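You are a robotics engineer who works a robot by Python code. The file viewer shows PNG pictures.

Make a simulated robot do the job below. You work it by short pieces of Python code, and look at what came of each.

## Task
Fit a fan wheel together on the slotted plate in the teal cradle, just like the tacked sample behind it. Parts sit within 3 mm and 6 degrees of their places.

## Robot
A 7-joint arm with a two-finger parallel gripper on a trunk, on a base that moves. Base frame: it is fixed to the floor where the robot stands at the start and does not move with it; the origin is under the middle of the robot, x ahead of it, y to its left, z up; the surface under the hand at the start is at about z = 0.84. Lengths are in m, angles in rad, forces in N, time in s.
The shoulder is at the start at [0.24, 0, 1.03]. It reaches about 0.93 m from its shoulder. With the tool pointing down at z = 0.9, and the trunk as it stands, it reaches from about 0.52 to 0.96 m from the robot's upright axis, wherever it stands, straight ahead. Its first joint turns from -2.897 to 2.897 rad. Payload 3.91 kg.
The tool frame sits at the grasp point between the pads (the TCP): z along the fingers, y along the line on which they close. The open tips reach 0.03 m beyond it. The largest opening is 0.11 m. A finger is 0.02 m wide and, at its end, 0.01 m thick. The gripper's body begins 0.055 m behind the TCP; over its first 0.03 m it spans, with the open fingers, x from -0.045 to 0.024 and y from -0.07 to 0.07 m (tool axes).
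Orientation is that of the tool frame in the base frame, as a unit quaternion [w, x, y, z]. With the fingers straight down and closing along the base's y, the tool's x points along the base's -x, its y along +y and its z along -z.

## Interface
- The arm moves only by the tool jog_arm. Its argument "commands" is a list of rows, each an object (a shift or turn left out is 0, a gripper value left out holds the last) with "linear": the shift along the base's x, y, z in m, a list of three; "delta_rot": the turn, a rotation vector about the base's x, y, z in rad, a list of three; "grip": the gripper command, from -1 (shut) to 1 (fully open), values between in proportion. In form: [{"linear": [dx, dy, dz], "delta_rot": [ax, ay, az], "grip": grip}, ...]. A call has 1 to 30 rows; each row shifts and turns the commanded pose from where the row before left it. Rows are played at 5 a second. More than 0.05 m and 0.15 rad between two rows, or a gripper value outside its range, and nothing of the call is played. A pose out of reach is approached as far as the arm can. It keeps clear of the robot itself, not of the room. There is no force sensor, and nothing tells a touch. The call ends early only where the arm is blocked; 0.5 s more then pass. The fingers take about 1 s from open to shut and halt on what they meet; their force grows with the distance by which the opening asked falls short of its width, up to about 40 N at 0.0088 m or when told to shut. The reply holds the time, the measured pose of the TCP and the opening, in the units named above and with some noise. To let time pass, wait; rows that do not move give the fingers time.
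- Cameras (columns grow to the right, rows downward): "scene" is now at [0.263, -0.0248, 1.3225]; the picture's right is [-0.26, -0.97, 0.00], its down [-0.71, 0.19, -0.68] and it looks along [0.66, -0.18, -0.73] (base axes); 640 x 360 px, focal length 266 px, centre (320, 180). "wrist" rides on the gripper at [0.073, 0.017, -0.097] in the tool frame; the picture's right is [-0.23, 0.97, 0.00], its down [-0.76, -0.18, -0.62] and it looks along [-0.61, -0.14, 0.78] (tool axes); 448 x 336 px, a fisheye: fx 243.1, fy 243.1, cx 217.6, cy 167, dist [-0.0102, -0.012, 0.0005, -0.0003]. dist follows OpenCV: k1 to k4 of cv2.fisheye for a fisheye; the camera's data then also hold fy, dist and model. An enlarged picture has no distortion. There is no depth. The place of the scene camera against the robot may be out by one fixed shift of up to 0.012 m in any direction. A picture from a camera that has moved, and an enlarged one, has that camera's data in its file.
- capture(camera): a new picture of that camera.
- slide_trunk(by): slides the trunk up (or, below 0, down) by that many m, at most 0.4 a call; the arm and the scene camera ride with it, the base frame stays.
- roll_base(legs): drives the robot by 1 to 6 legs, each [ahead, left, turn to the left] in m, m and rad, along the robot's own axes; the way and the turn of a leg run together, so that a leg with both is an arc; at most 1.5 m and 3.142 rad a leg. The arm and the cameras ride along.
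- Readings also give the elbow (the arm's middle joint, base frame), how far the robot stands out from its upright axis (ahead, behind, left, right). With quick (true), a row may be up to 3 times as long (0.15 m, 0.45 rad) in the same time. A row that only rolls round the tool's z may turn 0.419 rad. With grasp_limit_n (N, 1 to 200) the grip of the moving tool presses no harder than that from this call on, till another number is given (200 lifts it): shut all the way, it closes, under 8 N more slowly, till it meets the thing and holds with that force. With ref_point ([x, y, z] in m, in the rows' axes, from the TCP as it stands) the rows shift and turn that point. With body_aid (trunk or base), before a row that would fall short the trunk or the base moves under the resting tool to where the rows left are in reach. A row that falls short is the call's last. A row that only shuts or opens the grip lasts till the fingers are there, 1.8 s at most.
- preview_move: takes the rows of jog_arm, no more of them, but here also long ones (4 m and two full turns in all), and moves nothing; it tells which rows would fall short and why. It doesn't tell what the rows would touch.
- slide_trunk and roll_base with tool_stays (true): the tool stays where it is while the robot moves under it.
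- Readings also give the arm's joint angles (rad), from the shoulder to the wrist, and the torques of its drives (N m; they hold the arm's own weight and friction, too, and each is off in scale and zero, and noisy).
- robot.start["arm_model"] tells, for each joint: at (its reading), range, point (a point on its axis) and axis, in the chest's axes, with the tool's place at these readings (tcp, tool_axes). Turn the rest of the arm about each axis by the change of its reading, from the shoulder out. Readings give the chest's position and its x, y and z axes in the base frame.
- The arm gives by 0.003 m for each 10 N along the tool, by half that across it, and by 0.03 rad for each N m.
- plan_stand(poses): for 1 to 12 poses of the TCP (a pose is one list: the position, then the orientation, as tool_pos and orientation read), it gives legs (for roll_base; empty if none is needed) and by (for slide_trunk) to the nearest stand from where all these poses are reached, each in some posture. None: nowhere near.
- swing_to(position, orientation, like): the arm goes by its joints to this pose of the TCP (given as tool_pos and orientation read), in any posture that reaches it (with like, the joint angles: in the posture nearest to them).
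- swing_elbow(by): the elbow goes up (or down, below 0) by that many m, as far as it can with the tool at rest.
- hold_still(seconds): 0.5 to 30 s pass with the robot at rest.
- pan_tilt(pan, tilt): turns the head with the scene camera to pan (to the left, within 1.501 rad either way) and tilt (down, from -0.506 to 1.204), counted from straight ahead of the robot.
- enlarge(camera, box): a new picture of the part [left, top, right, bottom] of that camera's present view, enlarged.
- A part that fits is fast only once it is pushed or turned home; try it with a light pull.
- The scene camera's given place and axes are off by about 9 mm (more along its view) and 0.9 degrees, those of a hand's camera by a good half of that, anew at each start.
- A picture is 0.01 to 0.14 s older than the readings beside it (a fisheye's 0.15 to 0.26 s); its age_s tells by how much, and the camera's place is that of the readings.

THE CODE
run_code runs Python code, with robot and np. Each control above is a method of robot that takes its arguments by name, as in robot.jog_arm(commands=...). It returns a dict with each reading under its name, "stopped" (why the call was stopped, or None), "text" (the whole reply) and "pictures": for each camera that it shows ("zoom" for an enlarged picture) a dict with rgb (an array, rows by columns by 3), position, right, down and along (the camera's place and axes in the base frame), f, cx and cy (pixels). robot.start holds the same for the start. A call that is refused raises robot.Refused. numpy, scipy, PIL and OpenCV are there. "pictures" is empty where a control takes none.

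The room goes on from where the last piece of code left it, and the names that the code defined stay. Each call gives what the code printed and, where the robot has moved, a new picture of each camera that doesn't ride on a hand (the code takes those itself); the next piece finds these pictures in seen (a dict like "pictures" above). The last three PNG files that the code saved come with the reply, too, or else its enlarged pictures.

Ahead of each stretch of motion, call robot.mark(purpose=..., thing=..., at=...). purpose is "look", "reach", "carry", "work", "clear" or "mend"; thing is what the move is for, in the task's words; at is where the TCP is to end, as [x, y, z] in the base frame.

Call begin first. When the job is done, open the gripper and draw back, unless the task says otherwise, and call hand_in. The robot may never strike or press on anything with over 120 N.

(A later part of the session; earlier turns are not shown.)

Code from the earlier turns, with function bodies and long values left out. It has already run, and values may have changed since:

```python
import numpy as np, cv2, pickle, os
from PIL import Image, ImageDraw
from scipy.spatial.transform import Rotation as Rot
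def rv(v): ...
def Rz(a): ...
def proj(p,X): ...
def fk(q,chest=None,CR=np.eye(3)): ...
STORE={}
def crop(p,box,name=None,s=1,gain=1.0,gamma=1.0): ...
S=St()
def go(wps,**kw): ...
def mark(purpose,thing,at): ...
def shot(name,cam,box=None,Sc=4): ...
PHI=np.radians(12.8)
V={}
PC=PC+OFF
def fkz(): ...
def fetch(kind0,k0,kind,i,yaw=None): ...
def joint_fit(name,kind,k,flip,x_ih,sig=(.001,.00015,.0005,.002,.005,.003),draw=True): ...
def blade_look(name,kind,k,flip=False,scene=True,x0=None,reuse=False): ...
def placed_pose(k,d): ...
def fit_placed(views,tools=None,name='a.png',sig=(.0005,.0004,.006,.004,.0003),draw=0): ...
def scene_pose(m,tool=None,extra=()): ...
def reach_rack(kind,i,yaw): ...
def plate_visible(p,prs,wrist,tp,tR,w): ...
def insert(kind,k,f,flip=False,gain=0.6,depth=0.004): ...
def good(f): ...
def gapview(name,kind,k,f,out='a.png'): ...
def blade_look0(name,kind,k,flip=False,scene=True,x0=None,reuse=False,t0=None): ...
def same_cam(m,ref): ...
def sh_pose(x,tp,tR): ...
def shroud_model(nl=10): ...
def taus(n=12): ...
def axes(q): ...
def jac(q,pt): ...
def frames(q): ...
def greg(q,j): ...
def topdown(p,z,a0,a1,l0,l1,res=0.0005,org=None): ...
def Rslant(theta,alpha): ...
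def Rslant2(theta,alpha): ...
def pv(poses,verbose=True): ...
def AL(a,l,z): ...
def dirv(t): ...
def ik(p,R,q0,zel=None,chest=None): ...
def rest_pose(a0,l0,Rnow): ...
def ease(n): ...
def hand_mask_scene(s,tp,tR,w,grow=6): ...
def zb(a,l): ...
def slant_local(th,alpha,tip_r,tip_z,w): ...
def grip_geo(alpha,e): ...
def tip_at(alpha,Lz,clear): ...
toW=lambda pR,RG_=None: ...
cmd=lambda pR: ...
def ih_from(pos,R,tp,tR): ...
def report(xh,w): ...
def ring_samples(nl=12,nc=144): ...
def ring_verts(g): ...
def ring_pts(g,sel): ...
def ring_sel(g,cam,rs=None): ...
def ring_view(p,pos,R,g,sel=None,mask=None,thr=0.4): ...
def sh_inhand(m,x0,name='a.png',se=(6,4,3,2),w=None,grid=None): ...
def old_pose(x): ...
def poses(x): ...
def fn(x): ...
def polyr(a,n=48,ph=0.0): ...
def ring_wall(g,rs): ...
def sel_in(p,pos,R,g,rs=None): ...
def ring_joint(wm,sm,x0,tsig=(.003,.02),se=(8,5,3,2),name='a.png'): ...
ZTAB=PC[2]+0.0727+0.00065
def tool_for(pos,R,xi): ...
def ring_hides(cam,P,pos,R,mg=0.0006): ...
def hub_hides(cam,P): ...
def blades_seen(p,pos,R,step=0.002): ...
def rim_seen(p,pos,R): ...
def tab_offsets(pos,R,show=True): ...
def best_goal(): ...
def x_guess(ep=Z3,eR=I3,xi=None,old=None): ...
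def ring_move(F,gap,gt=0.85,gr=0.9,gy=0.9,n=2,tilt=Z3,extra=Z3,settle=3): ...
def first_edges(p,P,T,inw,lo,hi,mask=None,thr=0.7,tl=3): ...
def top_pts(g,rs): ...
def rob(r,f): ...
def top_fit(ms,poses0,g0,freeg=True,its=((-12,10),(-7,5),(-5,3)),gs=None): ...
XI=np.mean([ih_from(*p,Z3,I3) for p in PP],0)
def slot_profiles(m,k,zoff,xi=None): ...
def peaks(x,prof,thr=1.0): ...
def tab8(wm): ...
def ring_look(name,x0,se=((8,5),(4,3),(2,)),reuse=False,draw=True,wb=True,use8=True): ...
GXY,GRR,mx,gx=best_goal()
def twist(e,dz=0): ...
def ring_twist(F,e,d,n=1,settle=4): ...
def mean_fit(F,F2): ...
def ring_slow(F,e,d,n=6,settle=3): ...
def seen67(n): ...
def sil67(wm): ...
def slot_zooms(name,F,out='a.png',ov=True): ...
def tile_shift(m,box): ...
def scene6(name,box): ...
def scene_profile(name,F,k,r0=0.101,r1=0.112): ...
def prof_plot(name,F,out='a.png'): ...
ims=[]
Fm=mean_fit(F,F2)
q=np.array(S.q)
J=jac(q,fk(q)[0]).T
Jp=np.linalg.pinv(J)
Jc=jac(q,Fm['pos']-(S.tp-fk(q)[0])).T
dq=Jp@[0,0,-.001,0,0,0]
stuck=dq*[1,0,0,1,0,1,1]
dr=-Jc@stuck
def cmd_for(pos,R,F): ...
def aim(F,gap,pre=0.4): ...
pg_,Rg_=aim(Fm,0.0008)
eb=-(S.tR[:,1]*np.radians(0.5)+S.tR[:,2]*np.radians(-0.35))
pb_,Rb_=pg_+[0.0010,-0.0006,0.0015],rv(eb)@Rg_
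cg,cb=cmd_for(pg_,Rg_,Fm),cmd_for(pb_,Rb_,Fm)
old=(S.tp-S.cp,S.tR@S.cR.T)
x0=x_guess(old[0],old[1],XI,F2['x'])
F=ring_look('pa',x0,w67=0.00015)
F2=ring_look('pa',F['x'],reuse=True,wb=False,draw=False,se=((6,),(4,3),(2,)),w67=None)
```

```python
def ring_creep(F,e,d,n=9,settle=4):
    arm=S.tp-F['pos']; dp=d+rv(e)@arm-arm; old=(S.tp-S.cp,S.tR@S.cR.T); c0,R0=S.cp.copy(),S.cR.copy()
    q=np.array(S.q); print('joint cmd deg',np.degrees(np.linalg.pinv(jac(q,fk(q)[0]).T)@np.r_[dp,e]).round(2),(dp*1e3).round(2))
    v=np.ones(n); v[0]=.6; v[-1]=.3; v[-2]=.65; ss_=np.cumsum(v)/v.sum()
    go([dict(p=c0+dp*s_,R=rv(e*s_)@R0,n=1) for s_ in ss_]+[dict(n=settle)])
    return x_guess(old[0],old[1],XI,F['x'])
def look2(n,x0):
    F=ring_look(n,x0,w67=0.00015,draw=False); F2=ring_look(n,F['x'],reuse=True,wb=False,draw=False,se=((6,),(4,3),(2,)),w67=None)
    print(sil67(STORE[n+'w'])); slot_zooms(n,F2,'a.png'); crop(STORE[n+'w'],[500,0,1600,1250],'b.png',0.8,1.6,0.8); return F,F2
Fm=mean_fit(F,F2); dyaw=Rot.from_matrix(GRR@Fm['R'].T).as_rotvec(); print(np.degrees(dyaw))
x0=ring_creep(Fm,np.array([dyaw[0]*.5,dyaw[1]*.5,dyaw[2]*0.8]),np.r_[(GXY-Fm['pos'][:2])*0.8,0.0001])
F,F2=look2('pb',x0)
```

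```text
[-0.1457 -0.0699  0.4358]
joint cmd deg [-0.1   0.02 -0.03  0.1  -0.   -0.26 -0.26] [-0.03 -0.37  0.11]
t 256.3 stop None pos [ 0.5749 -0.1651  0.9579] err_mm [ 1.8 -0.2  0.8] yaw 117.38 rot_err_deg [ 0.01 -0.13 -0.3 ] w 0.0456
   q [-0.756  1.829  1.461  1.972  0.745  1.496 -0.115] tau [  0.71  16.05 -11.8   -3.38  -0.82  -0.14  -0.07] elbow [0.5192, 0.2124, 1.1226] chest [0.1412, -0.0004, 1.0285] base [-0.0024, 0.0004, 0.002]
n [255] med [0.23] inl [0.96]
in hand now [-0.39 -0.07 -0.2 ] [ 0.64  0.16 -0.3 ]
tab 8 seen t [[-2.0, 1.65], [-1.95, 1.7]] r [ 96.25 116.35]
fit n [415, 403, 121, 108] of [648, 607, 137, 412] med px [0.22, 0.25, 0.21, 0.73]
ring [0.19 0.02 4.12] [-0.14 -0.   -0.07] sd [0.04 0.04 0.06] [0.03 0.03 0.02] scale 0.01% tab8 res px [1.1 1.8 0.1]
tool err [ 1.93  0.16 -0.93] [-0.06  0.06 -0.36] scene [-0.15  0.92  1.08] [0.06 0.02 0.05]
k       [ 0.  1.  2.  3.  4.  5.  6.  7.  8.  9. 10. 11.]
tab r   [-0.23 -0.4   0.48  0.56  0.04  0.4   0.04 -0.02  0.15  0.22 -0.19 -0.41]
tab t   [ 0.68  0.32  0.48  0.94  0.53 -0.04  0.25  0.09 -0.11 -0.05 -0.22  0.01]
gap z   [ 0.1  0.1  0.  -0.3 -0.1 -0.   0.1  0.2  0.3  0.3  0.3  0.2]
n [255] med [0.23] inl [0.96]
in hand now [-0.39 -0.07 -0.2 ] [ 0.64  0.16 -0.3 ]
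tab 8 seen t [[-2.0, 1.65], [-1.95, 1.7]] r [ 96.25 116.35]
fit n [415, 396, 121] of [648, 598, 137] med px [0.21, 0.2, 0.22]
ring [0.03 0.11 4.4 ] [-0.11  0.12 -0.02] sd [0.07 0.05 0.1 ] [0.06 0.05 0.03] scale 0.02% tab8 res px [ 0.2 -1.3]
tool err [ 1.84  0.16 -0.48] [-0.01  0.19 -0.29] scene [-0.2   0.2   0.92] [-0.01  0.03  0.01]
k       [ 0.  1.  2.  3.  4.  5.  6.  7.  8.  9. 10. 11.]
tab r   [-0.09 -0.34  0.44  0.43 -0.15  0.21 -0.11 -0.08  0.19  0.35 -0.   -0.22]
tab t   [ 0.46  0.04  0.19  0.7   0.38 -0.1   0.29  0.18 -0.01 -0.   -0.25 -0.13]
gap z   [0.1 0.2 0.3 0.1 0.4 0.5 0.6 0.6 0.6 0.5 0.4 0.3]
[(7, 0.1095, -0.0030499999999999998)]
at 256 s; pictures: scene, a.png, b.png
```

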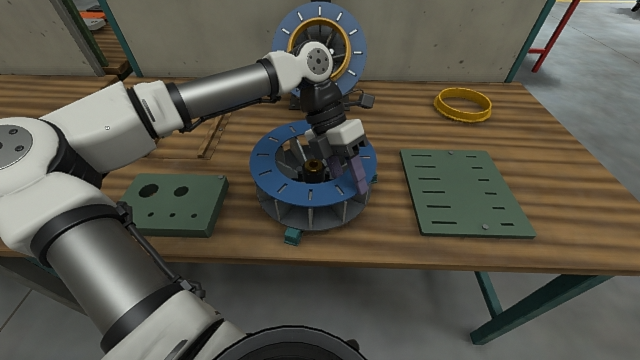

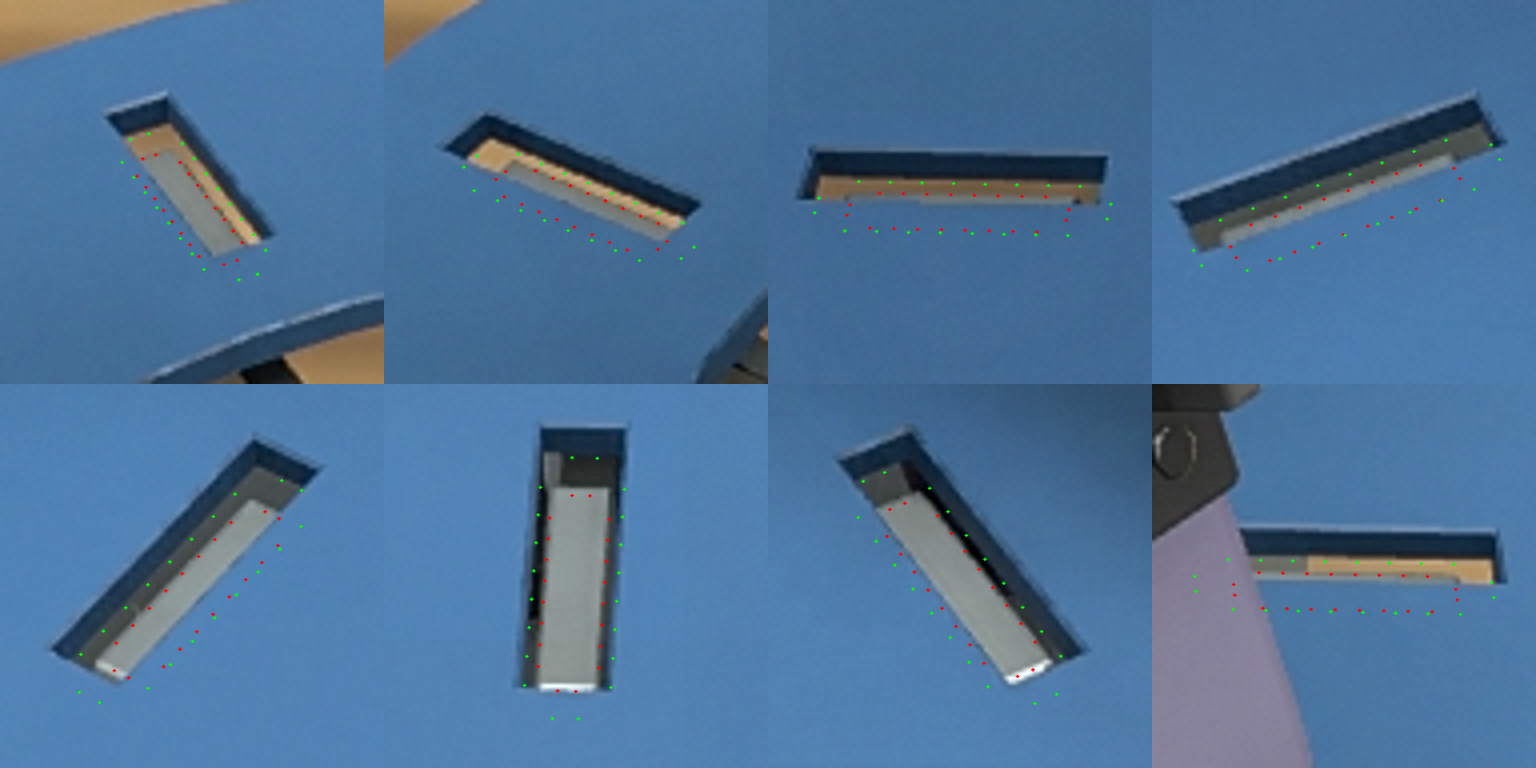

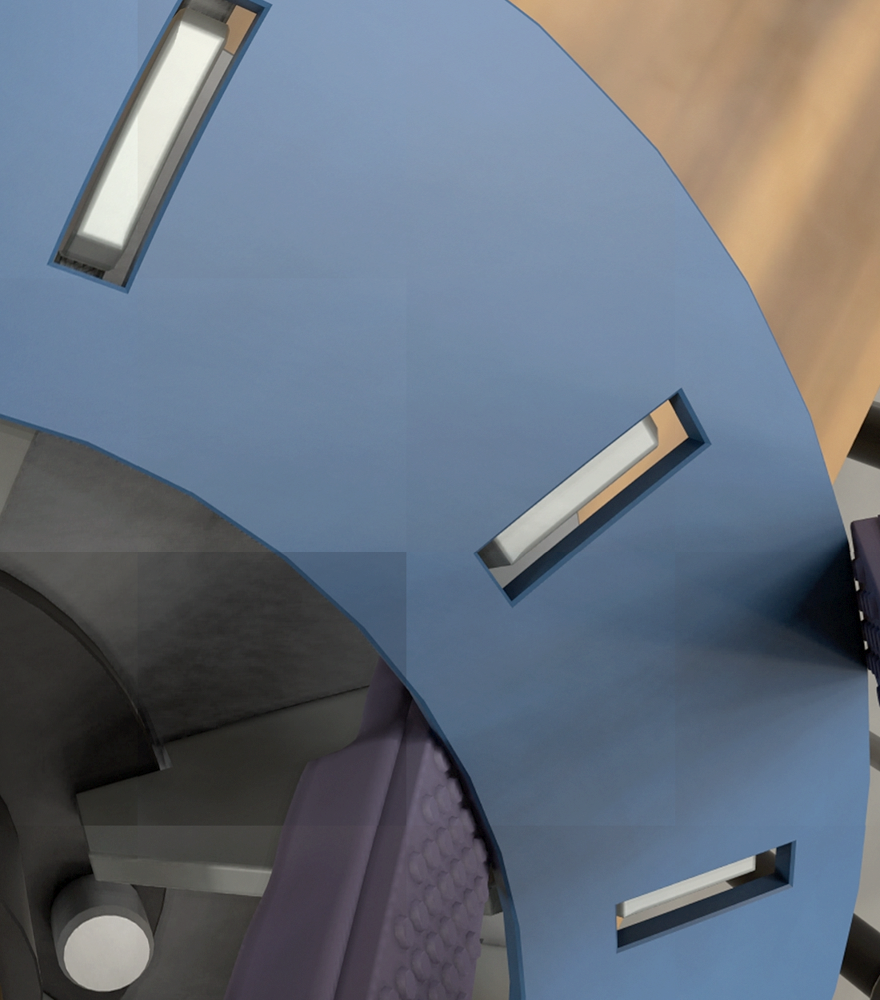

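```python
import inspect
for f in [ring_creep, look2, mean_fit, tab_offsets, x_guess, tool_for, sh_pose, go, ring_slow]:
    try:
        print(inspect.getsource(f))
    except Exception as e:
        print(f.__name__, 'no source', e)
print(S.cp, S.w, S.q)
print(F['x'], F2['x'])
import os; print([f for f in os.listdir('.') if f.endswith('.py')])
```

```text
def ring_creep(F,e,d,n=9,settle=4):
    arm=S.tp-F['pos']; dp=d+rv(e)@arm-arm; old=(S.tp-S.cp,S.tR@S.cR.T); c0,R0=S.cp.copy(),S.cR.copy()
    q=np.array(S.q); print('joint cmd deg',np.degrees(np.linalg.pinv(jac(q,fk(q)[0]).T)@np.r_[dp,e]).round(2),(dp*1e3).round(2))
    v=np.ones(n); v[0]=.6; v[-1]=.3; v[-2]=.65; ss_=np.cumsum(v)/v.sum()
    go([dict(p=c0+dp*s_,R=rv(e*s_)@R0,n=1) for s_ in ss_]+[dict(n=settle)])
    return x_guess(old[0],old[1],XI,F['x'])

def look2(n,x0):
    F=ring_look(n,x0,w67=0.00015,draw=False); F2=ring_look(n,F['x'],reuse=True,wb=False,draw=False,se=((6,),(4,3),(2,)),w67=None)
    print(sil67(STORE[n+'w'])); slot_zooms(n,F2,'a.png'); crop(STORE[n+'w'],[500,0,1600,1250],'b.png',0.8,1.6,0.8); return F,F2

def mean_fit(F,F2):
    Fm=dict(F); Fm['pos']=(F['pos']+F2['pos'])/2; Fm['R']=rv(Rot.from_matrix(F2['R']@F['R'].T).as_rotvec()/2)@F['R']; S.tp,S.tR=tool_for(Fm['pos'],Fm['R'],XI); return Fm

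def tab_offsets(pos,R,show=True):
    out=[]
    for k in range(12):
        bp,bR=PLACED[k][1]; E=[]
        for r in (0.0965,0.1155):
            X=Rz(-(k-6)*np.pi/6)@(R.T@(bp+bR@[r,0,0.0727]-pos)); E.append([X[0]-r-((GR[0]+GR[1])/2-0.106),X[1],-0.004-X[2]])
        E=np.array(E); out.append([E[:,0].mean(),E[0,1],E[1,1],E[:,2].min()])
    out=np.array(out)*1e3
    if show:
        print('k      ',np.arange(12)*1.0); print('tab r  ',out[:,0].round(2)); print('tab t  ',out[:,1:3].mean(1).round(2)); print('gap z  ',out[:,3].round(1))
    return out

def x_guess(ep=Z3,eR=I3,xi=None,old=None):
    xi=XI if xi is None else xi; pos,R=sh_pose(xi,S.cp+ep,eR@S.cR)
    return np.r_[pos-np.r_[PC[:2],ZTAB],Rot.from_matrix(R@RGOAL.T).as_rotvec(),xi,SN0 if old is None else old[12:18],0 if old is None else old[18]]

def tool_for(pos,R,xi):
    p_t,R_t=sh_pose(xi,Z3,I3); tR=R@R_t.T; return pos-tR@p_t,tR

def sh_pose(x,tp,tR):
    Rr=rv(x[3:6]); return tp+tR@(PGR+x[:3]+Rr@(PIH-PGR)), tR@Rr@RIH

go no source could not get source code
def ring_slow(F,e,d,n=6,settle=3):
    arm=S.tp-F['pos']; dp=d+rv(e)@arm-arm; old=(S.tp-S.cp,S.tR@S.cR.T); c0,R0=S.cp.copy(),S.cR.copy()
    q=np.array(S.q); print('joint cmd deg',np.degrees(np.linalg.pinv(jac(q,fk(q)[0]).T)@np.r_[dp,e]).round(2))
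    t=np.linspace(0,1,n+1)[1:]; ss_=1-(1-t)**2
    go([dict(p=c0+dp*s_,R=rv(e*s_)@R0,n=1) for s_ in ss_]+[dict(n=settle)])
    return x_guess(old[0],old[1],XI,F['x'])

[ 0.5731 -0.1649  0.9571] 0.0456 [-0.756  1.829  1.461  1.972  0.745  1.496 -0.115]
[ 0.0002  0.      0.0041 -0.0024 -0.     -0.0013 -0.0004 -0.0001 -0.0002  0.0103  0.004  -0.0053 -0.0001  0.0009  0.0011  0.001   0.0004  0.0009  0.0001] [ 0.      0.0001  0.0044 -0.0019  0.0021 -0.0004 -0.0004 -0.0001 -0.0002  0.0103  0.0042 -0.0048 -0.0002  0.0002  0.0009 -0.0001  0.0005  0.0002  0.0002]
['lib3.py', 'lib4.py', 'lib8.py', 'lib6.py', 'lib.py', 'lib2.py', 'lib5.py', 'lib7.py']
at 256 s; pictures: none, as the robot has not moved
```

```python
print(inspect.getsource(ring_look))
F,F2=look2('pc',F['x'])
```

```text
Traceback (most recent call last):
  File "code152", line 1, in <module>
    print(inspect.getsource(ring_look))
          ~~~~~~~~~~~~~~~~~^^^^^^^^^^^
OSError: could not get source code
at 256 s; pictures: none, as the robot has not moved
```

```python
F,F2=look2('pc',F['x'])
```

```text
n [255] med [0.23] inl [0.96]
in hand now [-0.39 -0.07 -0.2 ] [ 0.64  0.16 -0.3 ]
tab 8 seen t [[-2.0, 1.65], [-1.95, 1.7]] r [ 96.25 116.35]
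fit n [415, 401, 120, 105] of [648, 605, 137, 418] med px [0.22, 0.25, 0.23, 0.62]
ring [0.2  0.01 4.1 ] [-0.14  0.   -0.08] sd [0.04 0.04 0.05] [0.03 0.03 0.02] scale 0.02% tab8 res px [1.1 1.7 0.2]
tool err [ 1.93  0.16 -0.94] [-0.07  0.06 -0.37] scene [-0.16  0.93  1.1 ] [0.06 0.02 0.05]
k       [ 0.  1.  2.  3.  4.  5.  6.  7.  8.  9. 10. 11.]
tab r   [-0.24 -0.4   0.49  0.56  0.05  0.41  0.05 -0.02  0.15  0.21 -0.2  -0.42]
tab t   [ 0.7   0.34  0.5   0.96  0.55 -0.04  0.26  0.09 -0.1  -0.05 -0.2   0.03]
gap z   [ 0.1  0.  -0.  -0.3 -0.1 -0.   0.1  0.2  0.3  0.3  0.3  0.2]
n [255] med [0.23] inl [0.96]
in hand now [-0.39 -0.07 -0.2 ] [ 0.64  0.16 -0.3 ]
tab 8 seen t [[-2.0, 1.65], [-1.95, 1.7]] r [ 96.25 116.35]
fit n [415, 396, 120] of [648, 598, 137] med px [0.21, 0.2, 0.22]
ring [0.03 0.11 4.4 ] [-0.11  0.12 -0.02] sd [0.07 0.05 0.1 ] [0.06 0.05 0.03] scale 0.02% tab8 res px [ 0.2 -1.3]
tool err [ 1.84  0.16 -0.48] [-0.01  0.19 -0.29] scene [-0.2   0.2   0.92] [-0.01  0.03  0.01]
k       [ 0.  1.  2.  3.  4.  5.  6.  7.  8.  9. 10. 11.]
tab r   [-0.09 -0.34  0.44  0.43 -0.14  0.21 -0.1  -0.08  0.19  0.34 -0.01 -0.22]
tab t   [ 0.46  0.04  0.2   0.7   0.38 -0.1   0.29  0.18 -0.01 -0.   -0.25 -0.12]
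gap z   [0.1 0.2 0.3 0.1 0.4 0.5 0.6 0.6 0.6 0.5 0.4 0.3]
[(7, 0.1095, -0.0030499999999999998)]
at 256 s; pictures: a.png, b.png
```

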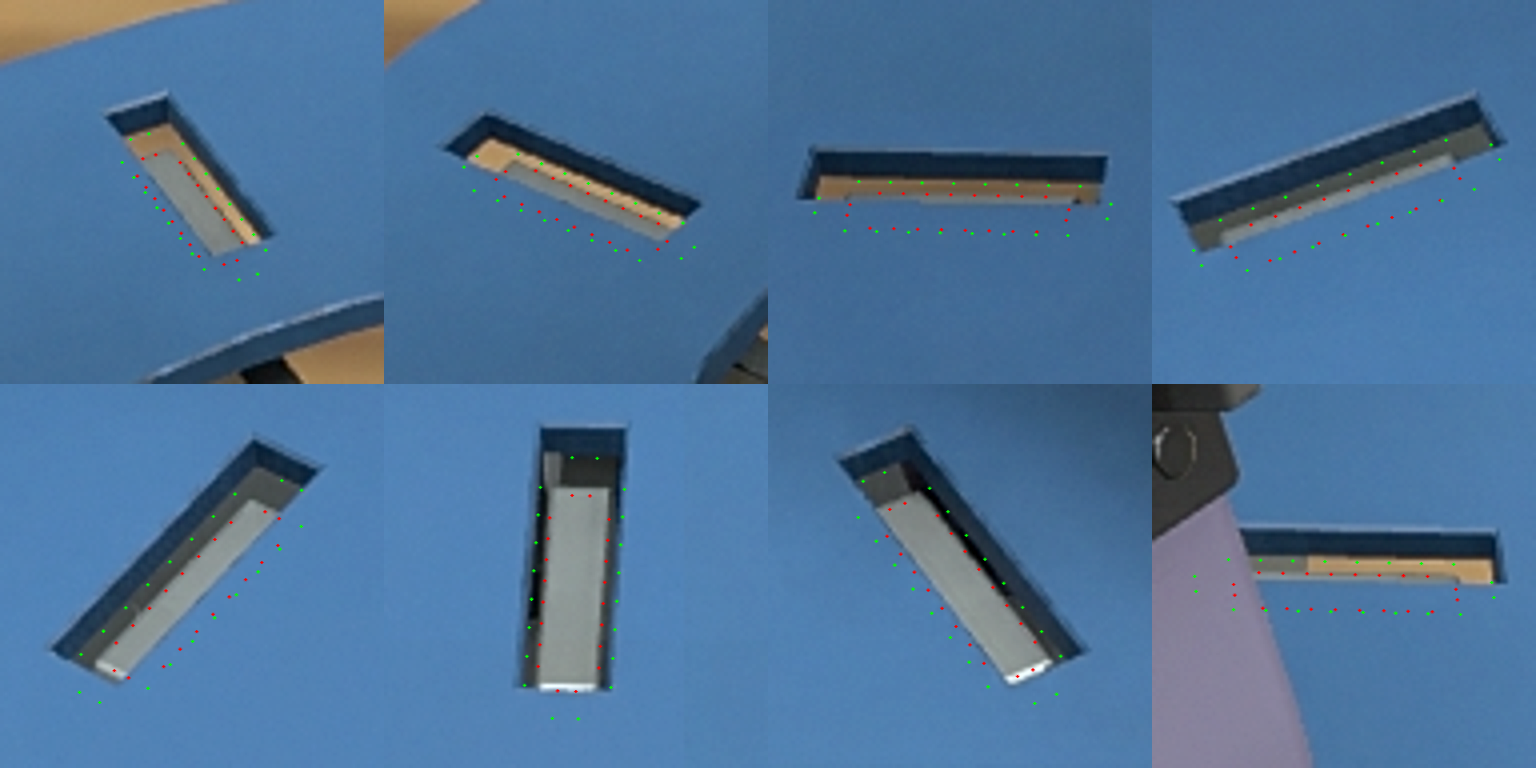

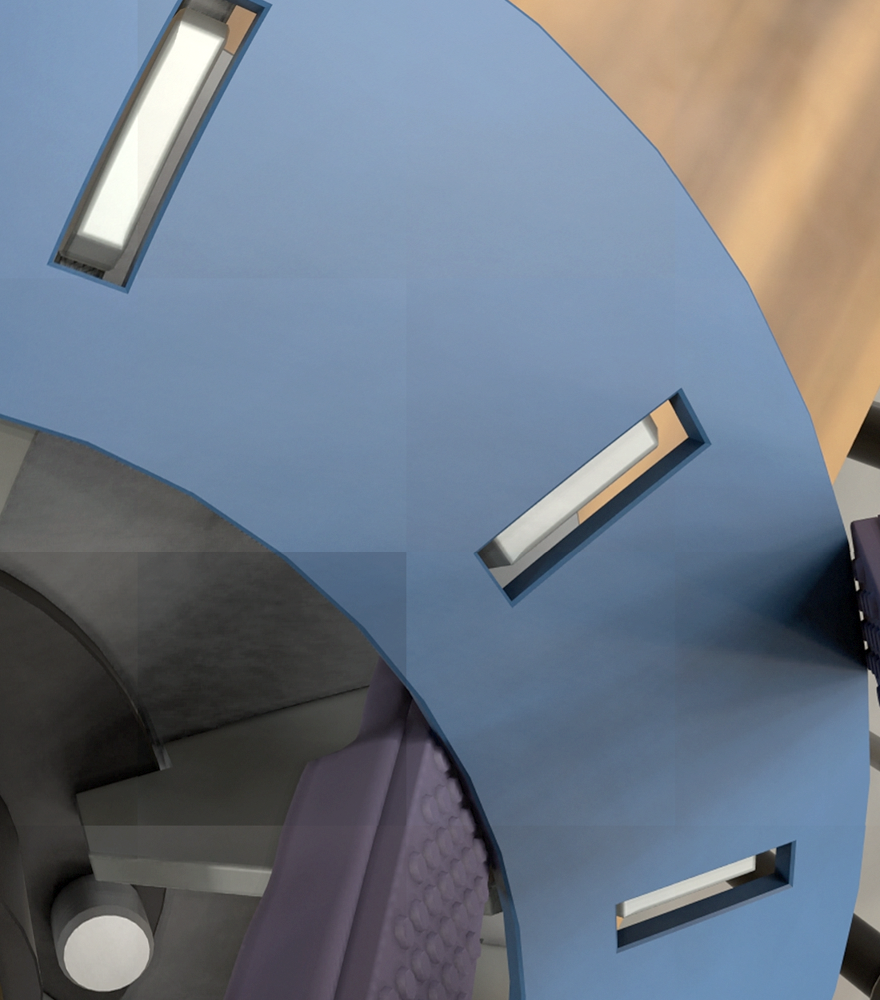

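```python
Fm=mean_fit(F,F2)
mark('carry','blue cover ring onto the blade tabs',list(S.cp+[0,0,-0.009]))
x0=ring_creep(Fm,np.radians([0,0,0.09]),np.array([-0.0003,0,0.0]),n=6,settle=4)
F,F2=look2('pd',x0)
```

```text
joint cmd deg [-0.03  0.01 -0.01  0.06 -0.01 -0.08 -0.1 ] [-0.23 -0.14  0.  ]
t 259.0 stop None pos [ 0.5742 -0.1649  0.9573] err_mm [1.4 0.1 0.2] yaw 117.91 rot_err_deg [-0.1   0.21  0.13] w 0.0456
   q [-0.759  1.824  1.466  1.977  0.749  1.489 -0.12 ] tau [ -0.28  16.16 -11.5   -2.92  -0.87  -0.27  -0.04] elbow [0.5162, 0.215, 1.126] chest [0.1407, 0.0006, 1.0301] base [-0.0024, 0.0004, 0.002]
n [255] med [0.23] inl [0.95]
in hand now [-0.39 -0.07 -0.2 ] [ 0.64  0.15 -0.3 ]
tab 8 seen t [[-1.9, 2.0], [-1.95, 2.0]] r [ 97.05 117.  ]
fit n [415, 400, 120, 102] of [648, 592, 136, 419] med px [0.22, 0.27, 0.26, 0.5]
ring [-0.59  0.92  3.48] [-0.23  0.31  0.33] sd [0.04 0.04 0.06] [0.03 0.03 0.02] scale 0.05% tab8 res px [1.3 0.5 0.1]
tool err [ 1.77  0.6  -1.03] [-0.15  0.39 -0.03] scene [-0.19  0.39  0.7 ] [0.05 0.04 0.09]
k       [ 0.  1.  2.  3.  4.  5.  6.  7.  8.  9. 10. 11.]
tab r   [ 0.34 -0.44 -0.14 -0.49 -1.16 -0.63 -0.54  0.01  0.77  1.27  1.    0.61]
tab t   [-1.12 -1.62 -1.29 -0.38 -0.18 -0.17  0.56  0.54  0.17 -0.23 -0.99 -1.36]
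gap z   [-1.2 -1.2 -1.  -1.  -0.5 -0.2 -0.   0.  -0.1 -0.3 -0.6 -0.9]
n [255] med [0.23] inl [0.95]
in hand now [-0.39 -0.07 -0.2 ] [ 0.64  0.15 -0.3 ]
tab 8 seen t [[-1.9, 2.0], [-1.95, 2.0]] r [ 97.05 117.  ]
fit n [415, 390, 119] of [648, 580, 136] med px [0.21, 0.27, 0.25]
ring [-0.68  1.    3.67] [-0.21  0.33  0.37] sd [0.07 0.05 0.09] [0.05 0.05 0.03] scale 0.03% tab8 res px [ 0.1 -1.1]
tool err [ 1.71  0.62 -0.82] [-0.11  0.39  0.02] scene [-0.15  0.2   0.58] [0.04 0.04 0.07]
k       [ 0.  1.  2.  3.  4.  5.  6.  7.  8.  9. 10. 11.]
tab r   [ 0.42 -0.42 -0.19 -0.6  -1.29 -0.75 -0.61 -0.01  0.83  1.37  1.13  0.73]
tab t   [-1.3  -1.83 -1.49 -0.54 -0.27 -0.19  0.59  0.6   0.21 -0.22 -1.05 -1.49]
gap z   [-1.  -1.  -0.8 -0.8 -0.2  0.   0.2  0.2  0.1 -0.1 -0.4 -0.8]
[(7, 0.1095, -0.0027)]
at 259 s; pictures: scene, a.png, b.png
```

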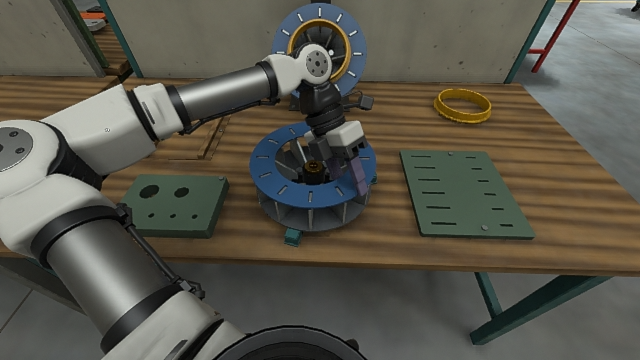

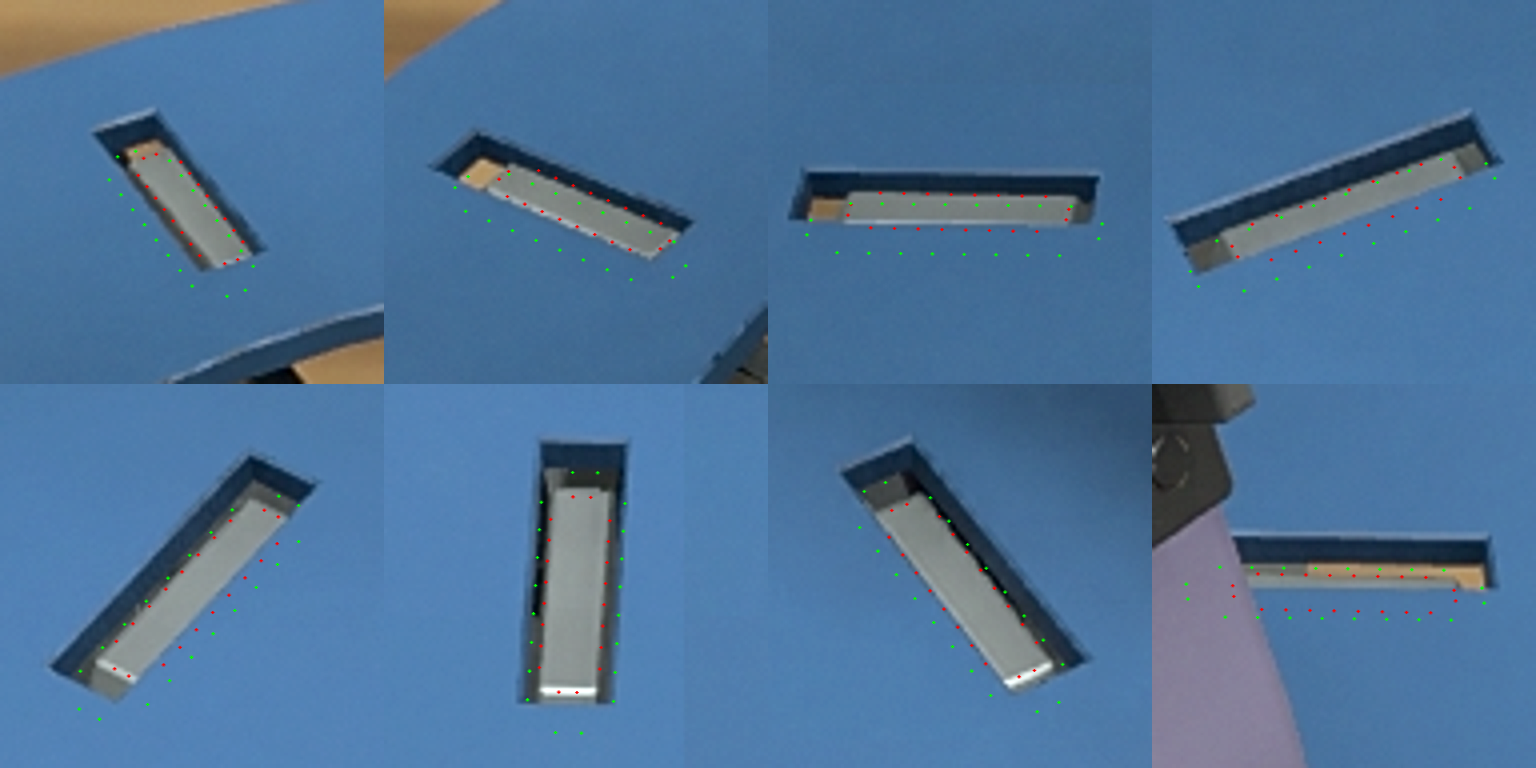

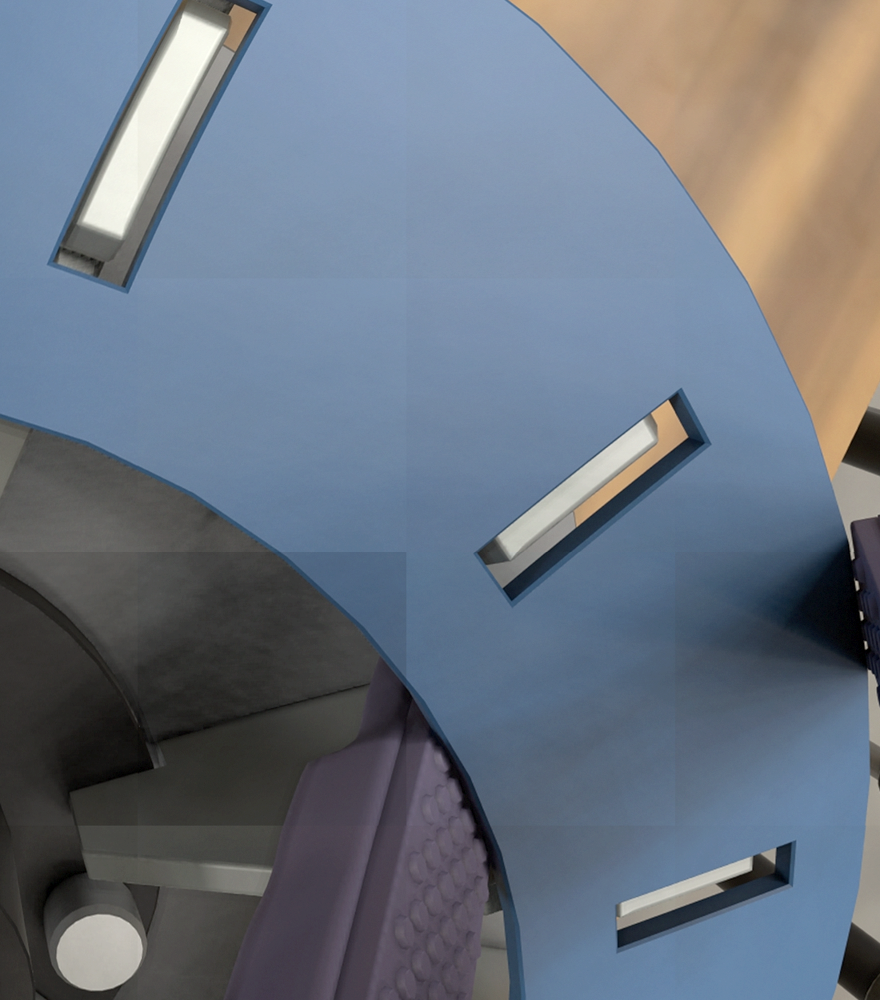

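```python
print(STORE['pds'].keys() if 'pds' in STORE else [k for k in STORE if k.startswith('pd')])
from PIL import Image
def slots_plain(n,Fq,ks,fn,half=(50,36),sc=5,cols=3):
    P=STORE[n+'s']; ims=[]
    cam=scene_pose(P,Fq['x'][12:18]) if False else P
    for k in ks:
        c=Fq['pos']+Fq['R']@(Rz((k-6)*np.pi/6)@[0.106,0,0])
        u=np.array(proj(cam,c[None]))[0] if np.ndim(proj(cam,c[None]))==2 else proj(cam,c)
        x,y=int(u[0]),int(u[1])
        im=Image.fromarray(P['rgb']).crop((x-half[0],y-half[1],x+half[0],y+half[1])).resize((2*half[0]*sc,2*half[1]*sc),Image.BICUBIC); ims.append(im)
    W,H=ims[0].size; out=Image.new('RGB',(W*cols,H*((len(ims)+cols-1)//cols)))
    for i,im in enumerate(ims): out.paste(im,((i%cols)*W,(i//cols)*H))
    out.save(fn)
```

```text
dict_keys(['position', 'right', 'down', 'along', 'f', 'cx', 'cy', 'age_s', 'rgb', 'cam', 'rd', 'cp', 'cR'])
at 259 s; pictures: none, as the robot has not moved
```

```python
def slots_plain(names,ks,fn,half=(46,34),sc=5):
    rows=[]
    for n in names:
        s=V[n+'s']; ims=[]
        for k in ks:
            uv=proj(s,(PC+Rz(PHI+k*np.pi/6)@[0.106,0,0.075])[None])[0].astype(int); x,y=uv
            a=np.array(Image.fromarray(s['rgb']).crop((x-half[0],y-half[1],x+half[0],y+half[1])).resize((2*half[0]*sc,2*half[1]*sc),Image.BICUBIC)).astype(float)
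            ims.append(np.clip((a/255*1.6)**0.8*255,0,255).astype(np.uint8))
        rows.append(np.hstack(ims))
    Image.fromarray(np.vstack(rows)).save(fn)
slots_plain(['pc','pd'],[0,1,2],'a.png',half=(46,36),sc=6)
slots_plain(['pc','pd'],[3,4,5],'b.png',half=(46,40),sc=6)
crop(V['pds'],[0,0,V['pds']['rgb'].shape[1],V['pds']['rgb'].shape[0]],'c.png',1.5,1.4,0.85)
```

```text
at 259 s; pictures: a.png, b.png, c.png
```

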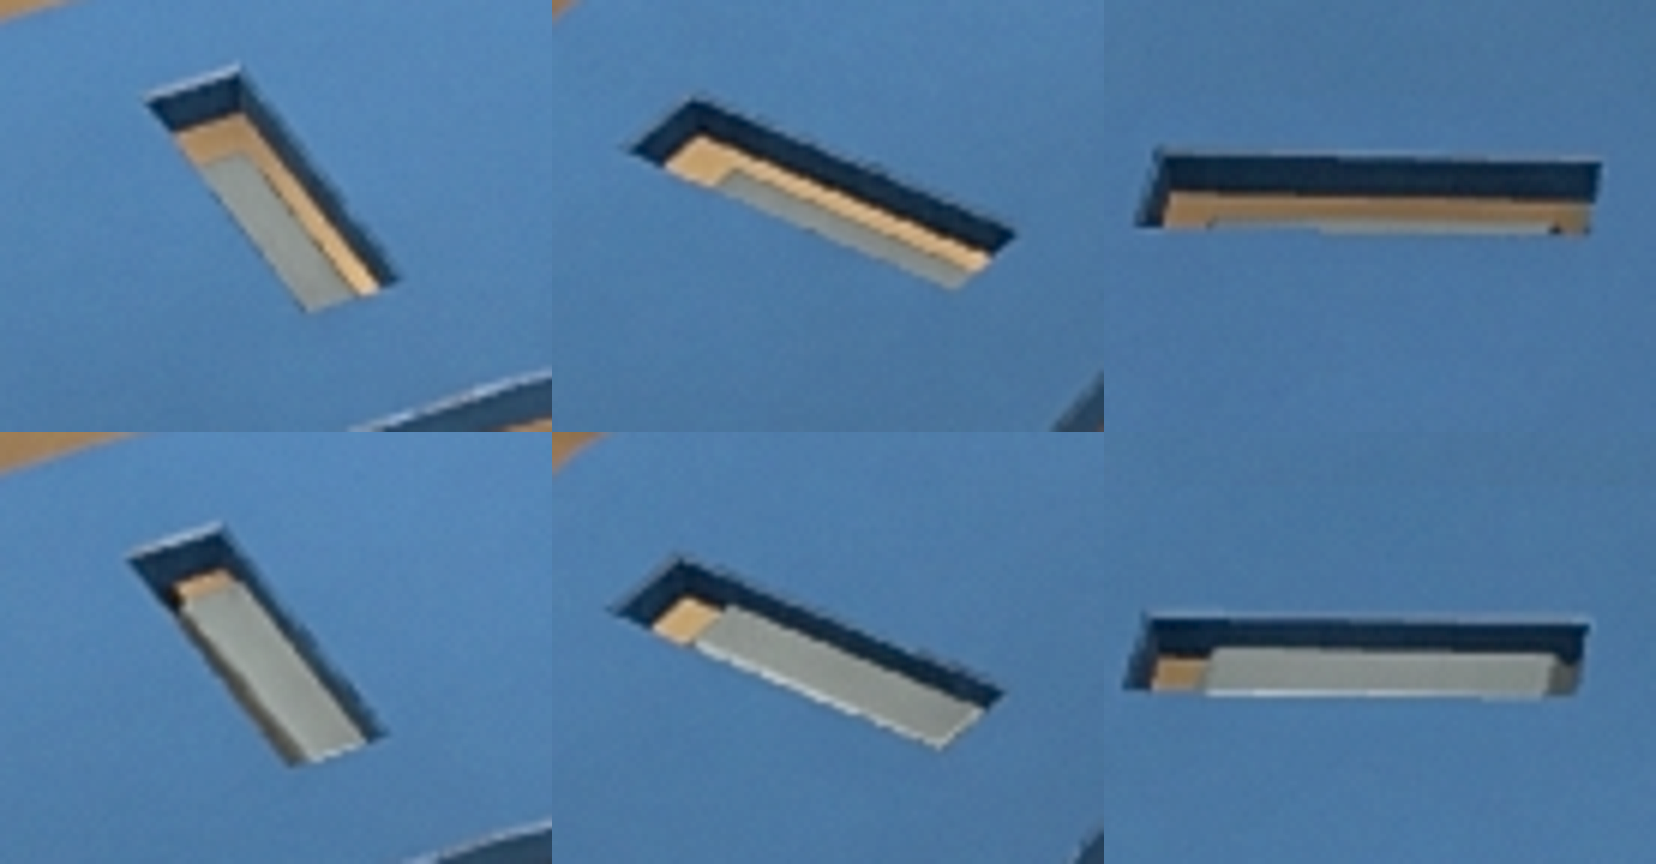

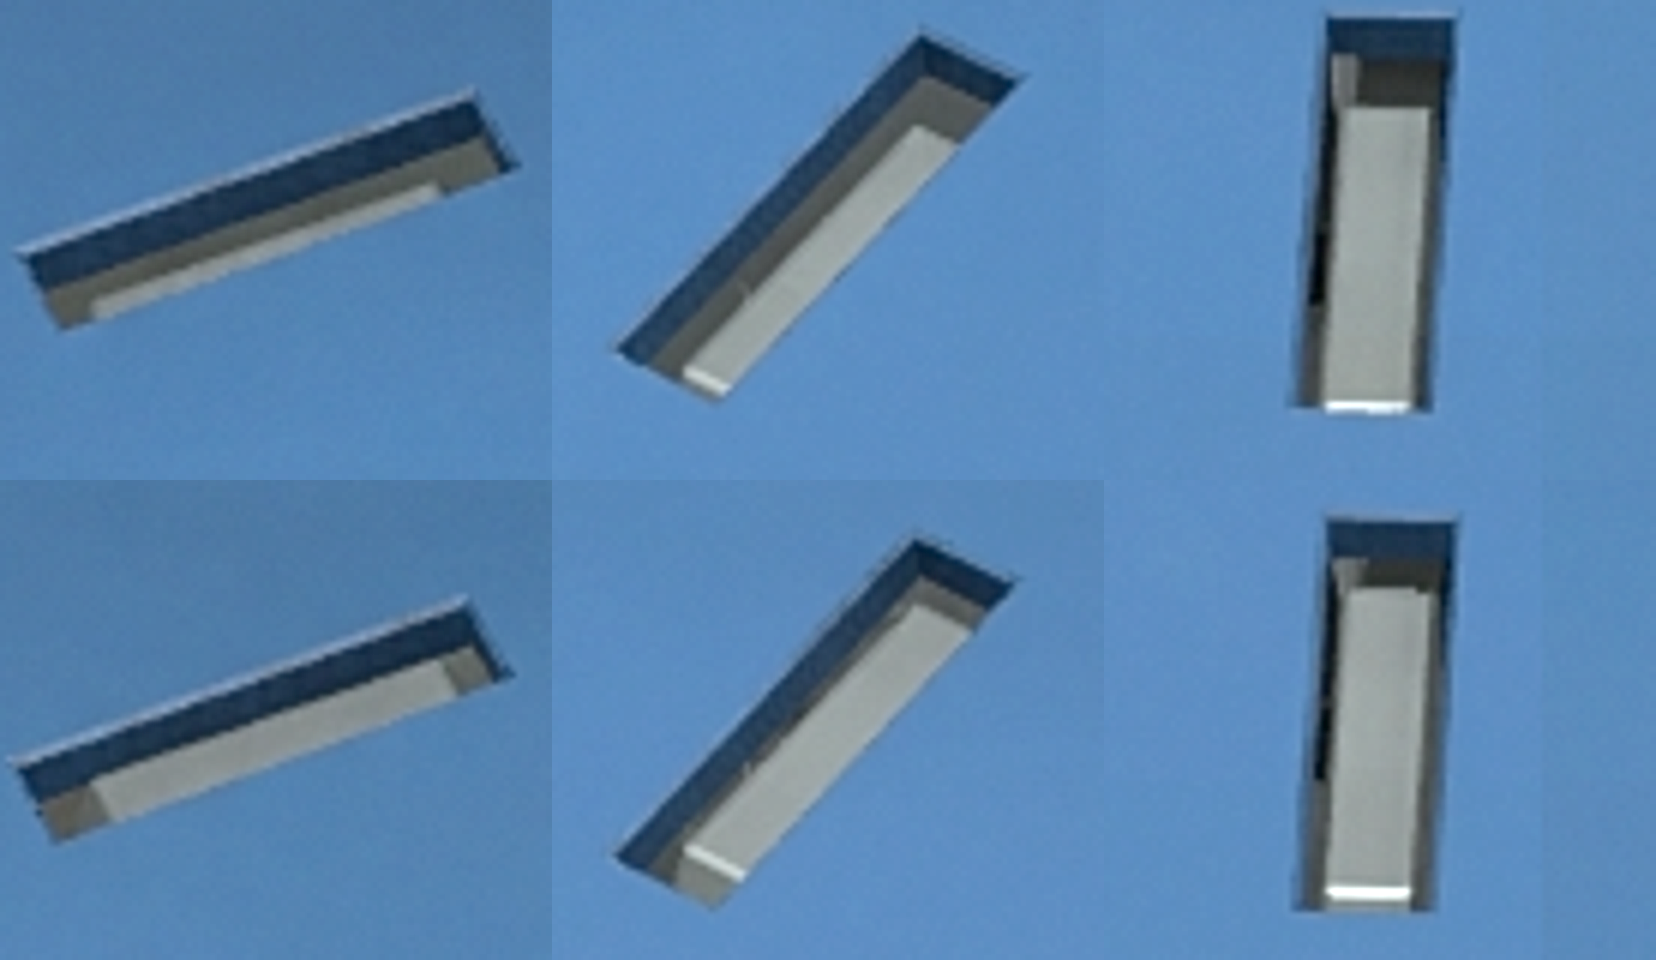

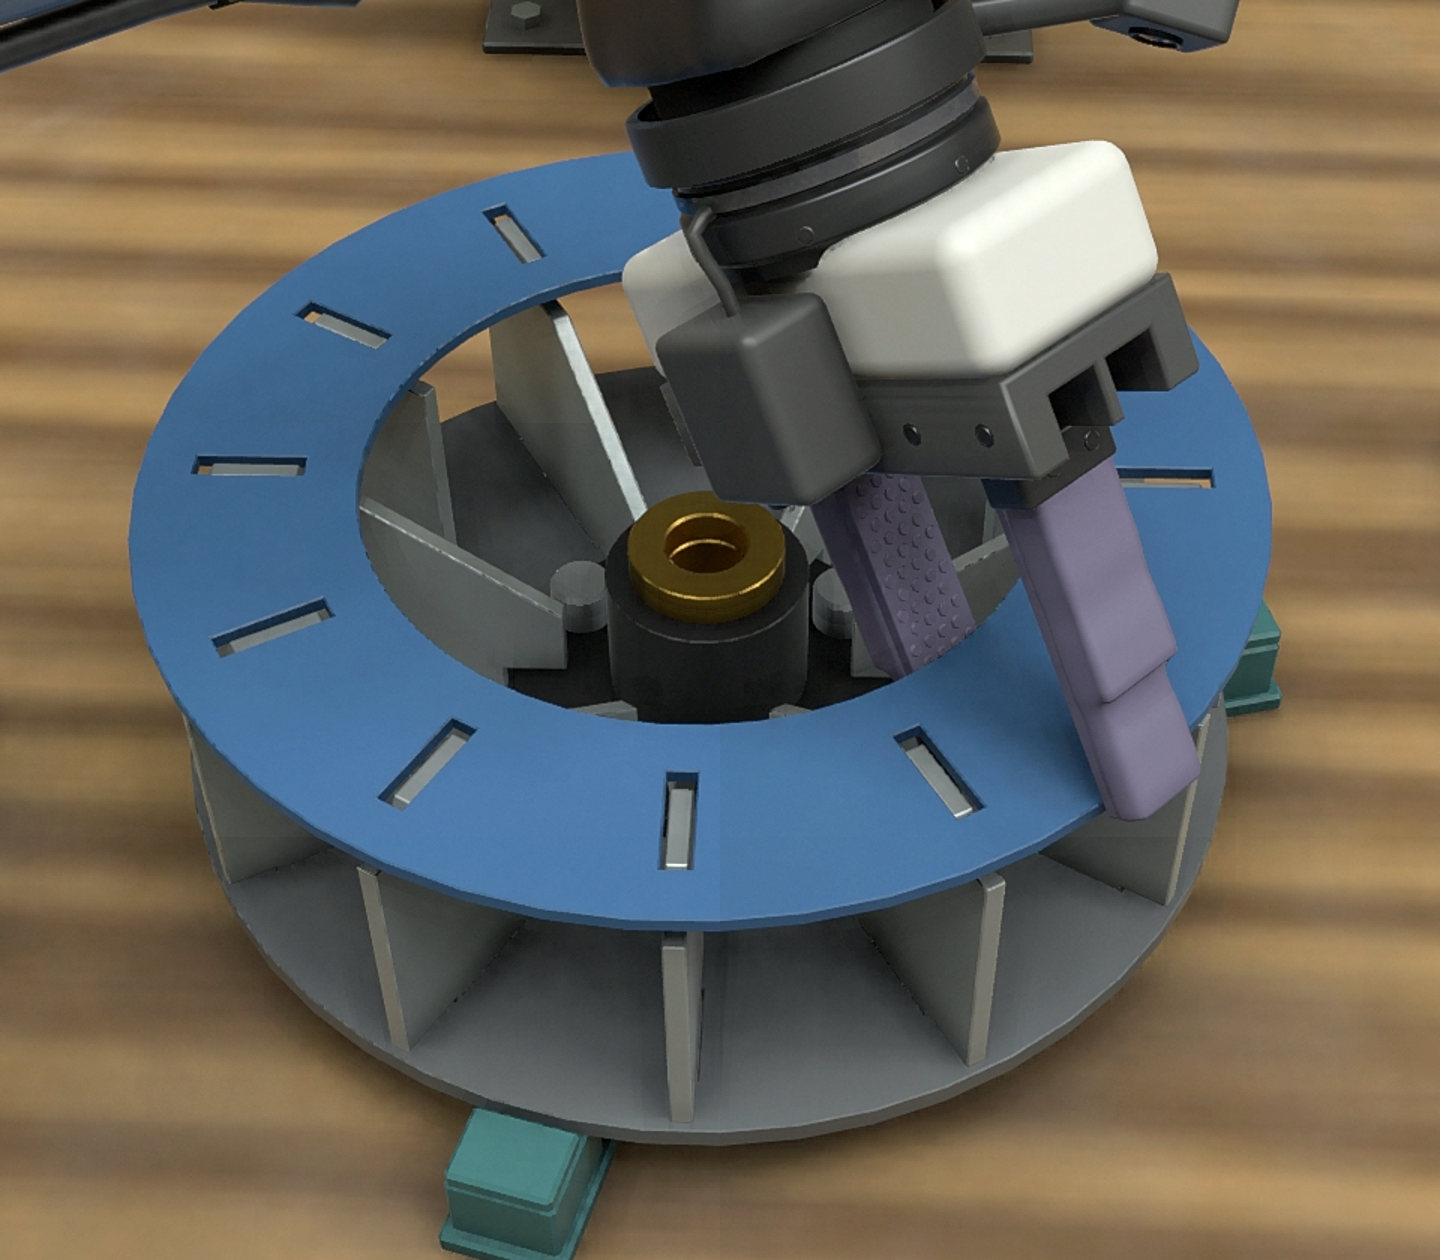

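```python
r=robot.capture(camera='wrist'); P=r['pictures']['wrist']
Image.fromarray(P['rgb']).resize((1344,1008),Image.BICUBIC).save('a.png')
print(STORE['pdw']['rgb'].shape)
crop(STORE['pdw'],[0,0,STORE['pdw']['rgb'].shape[1],STORE['pdw']['rgb'].shape[0]],'b.png',0.6,1.5,0.85)
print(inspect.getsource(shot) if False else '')
```

```text
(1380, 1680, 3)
at 259 s; pictures: a.png, b.png
```

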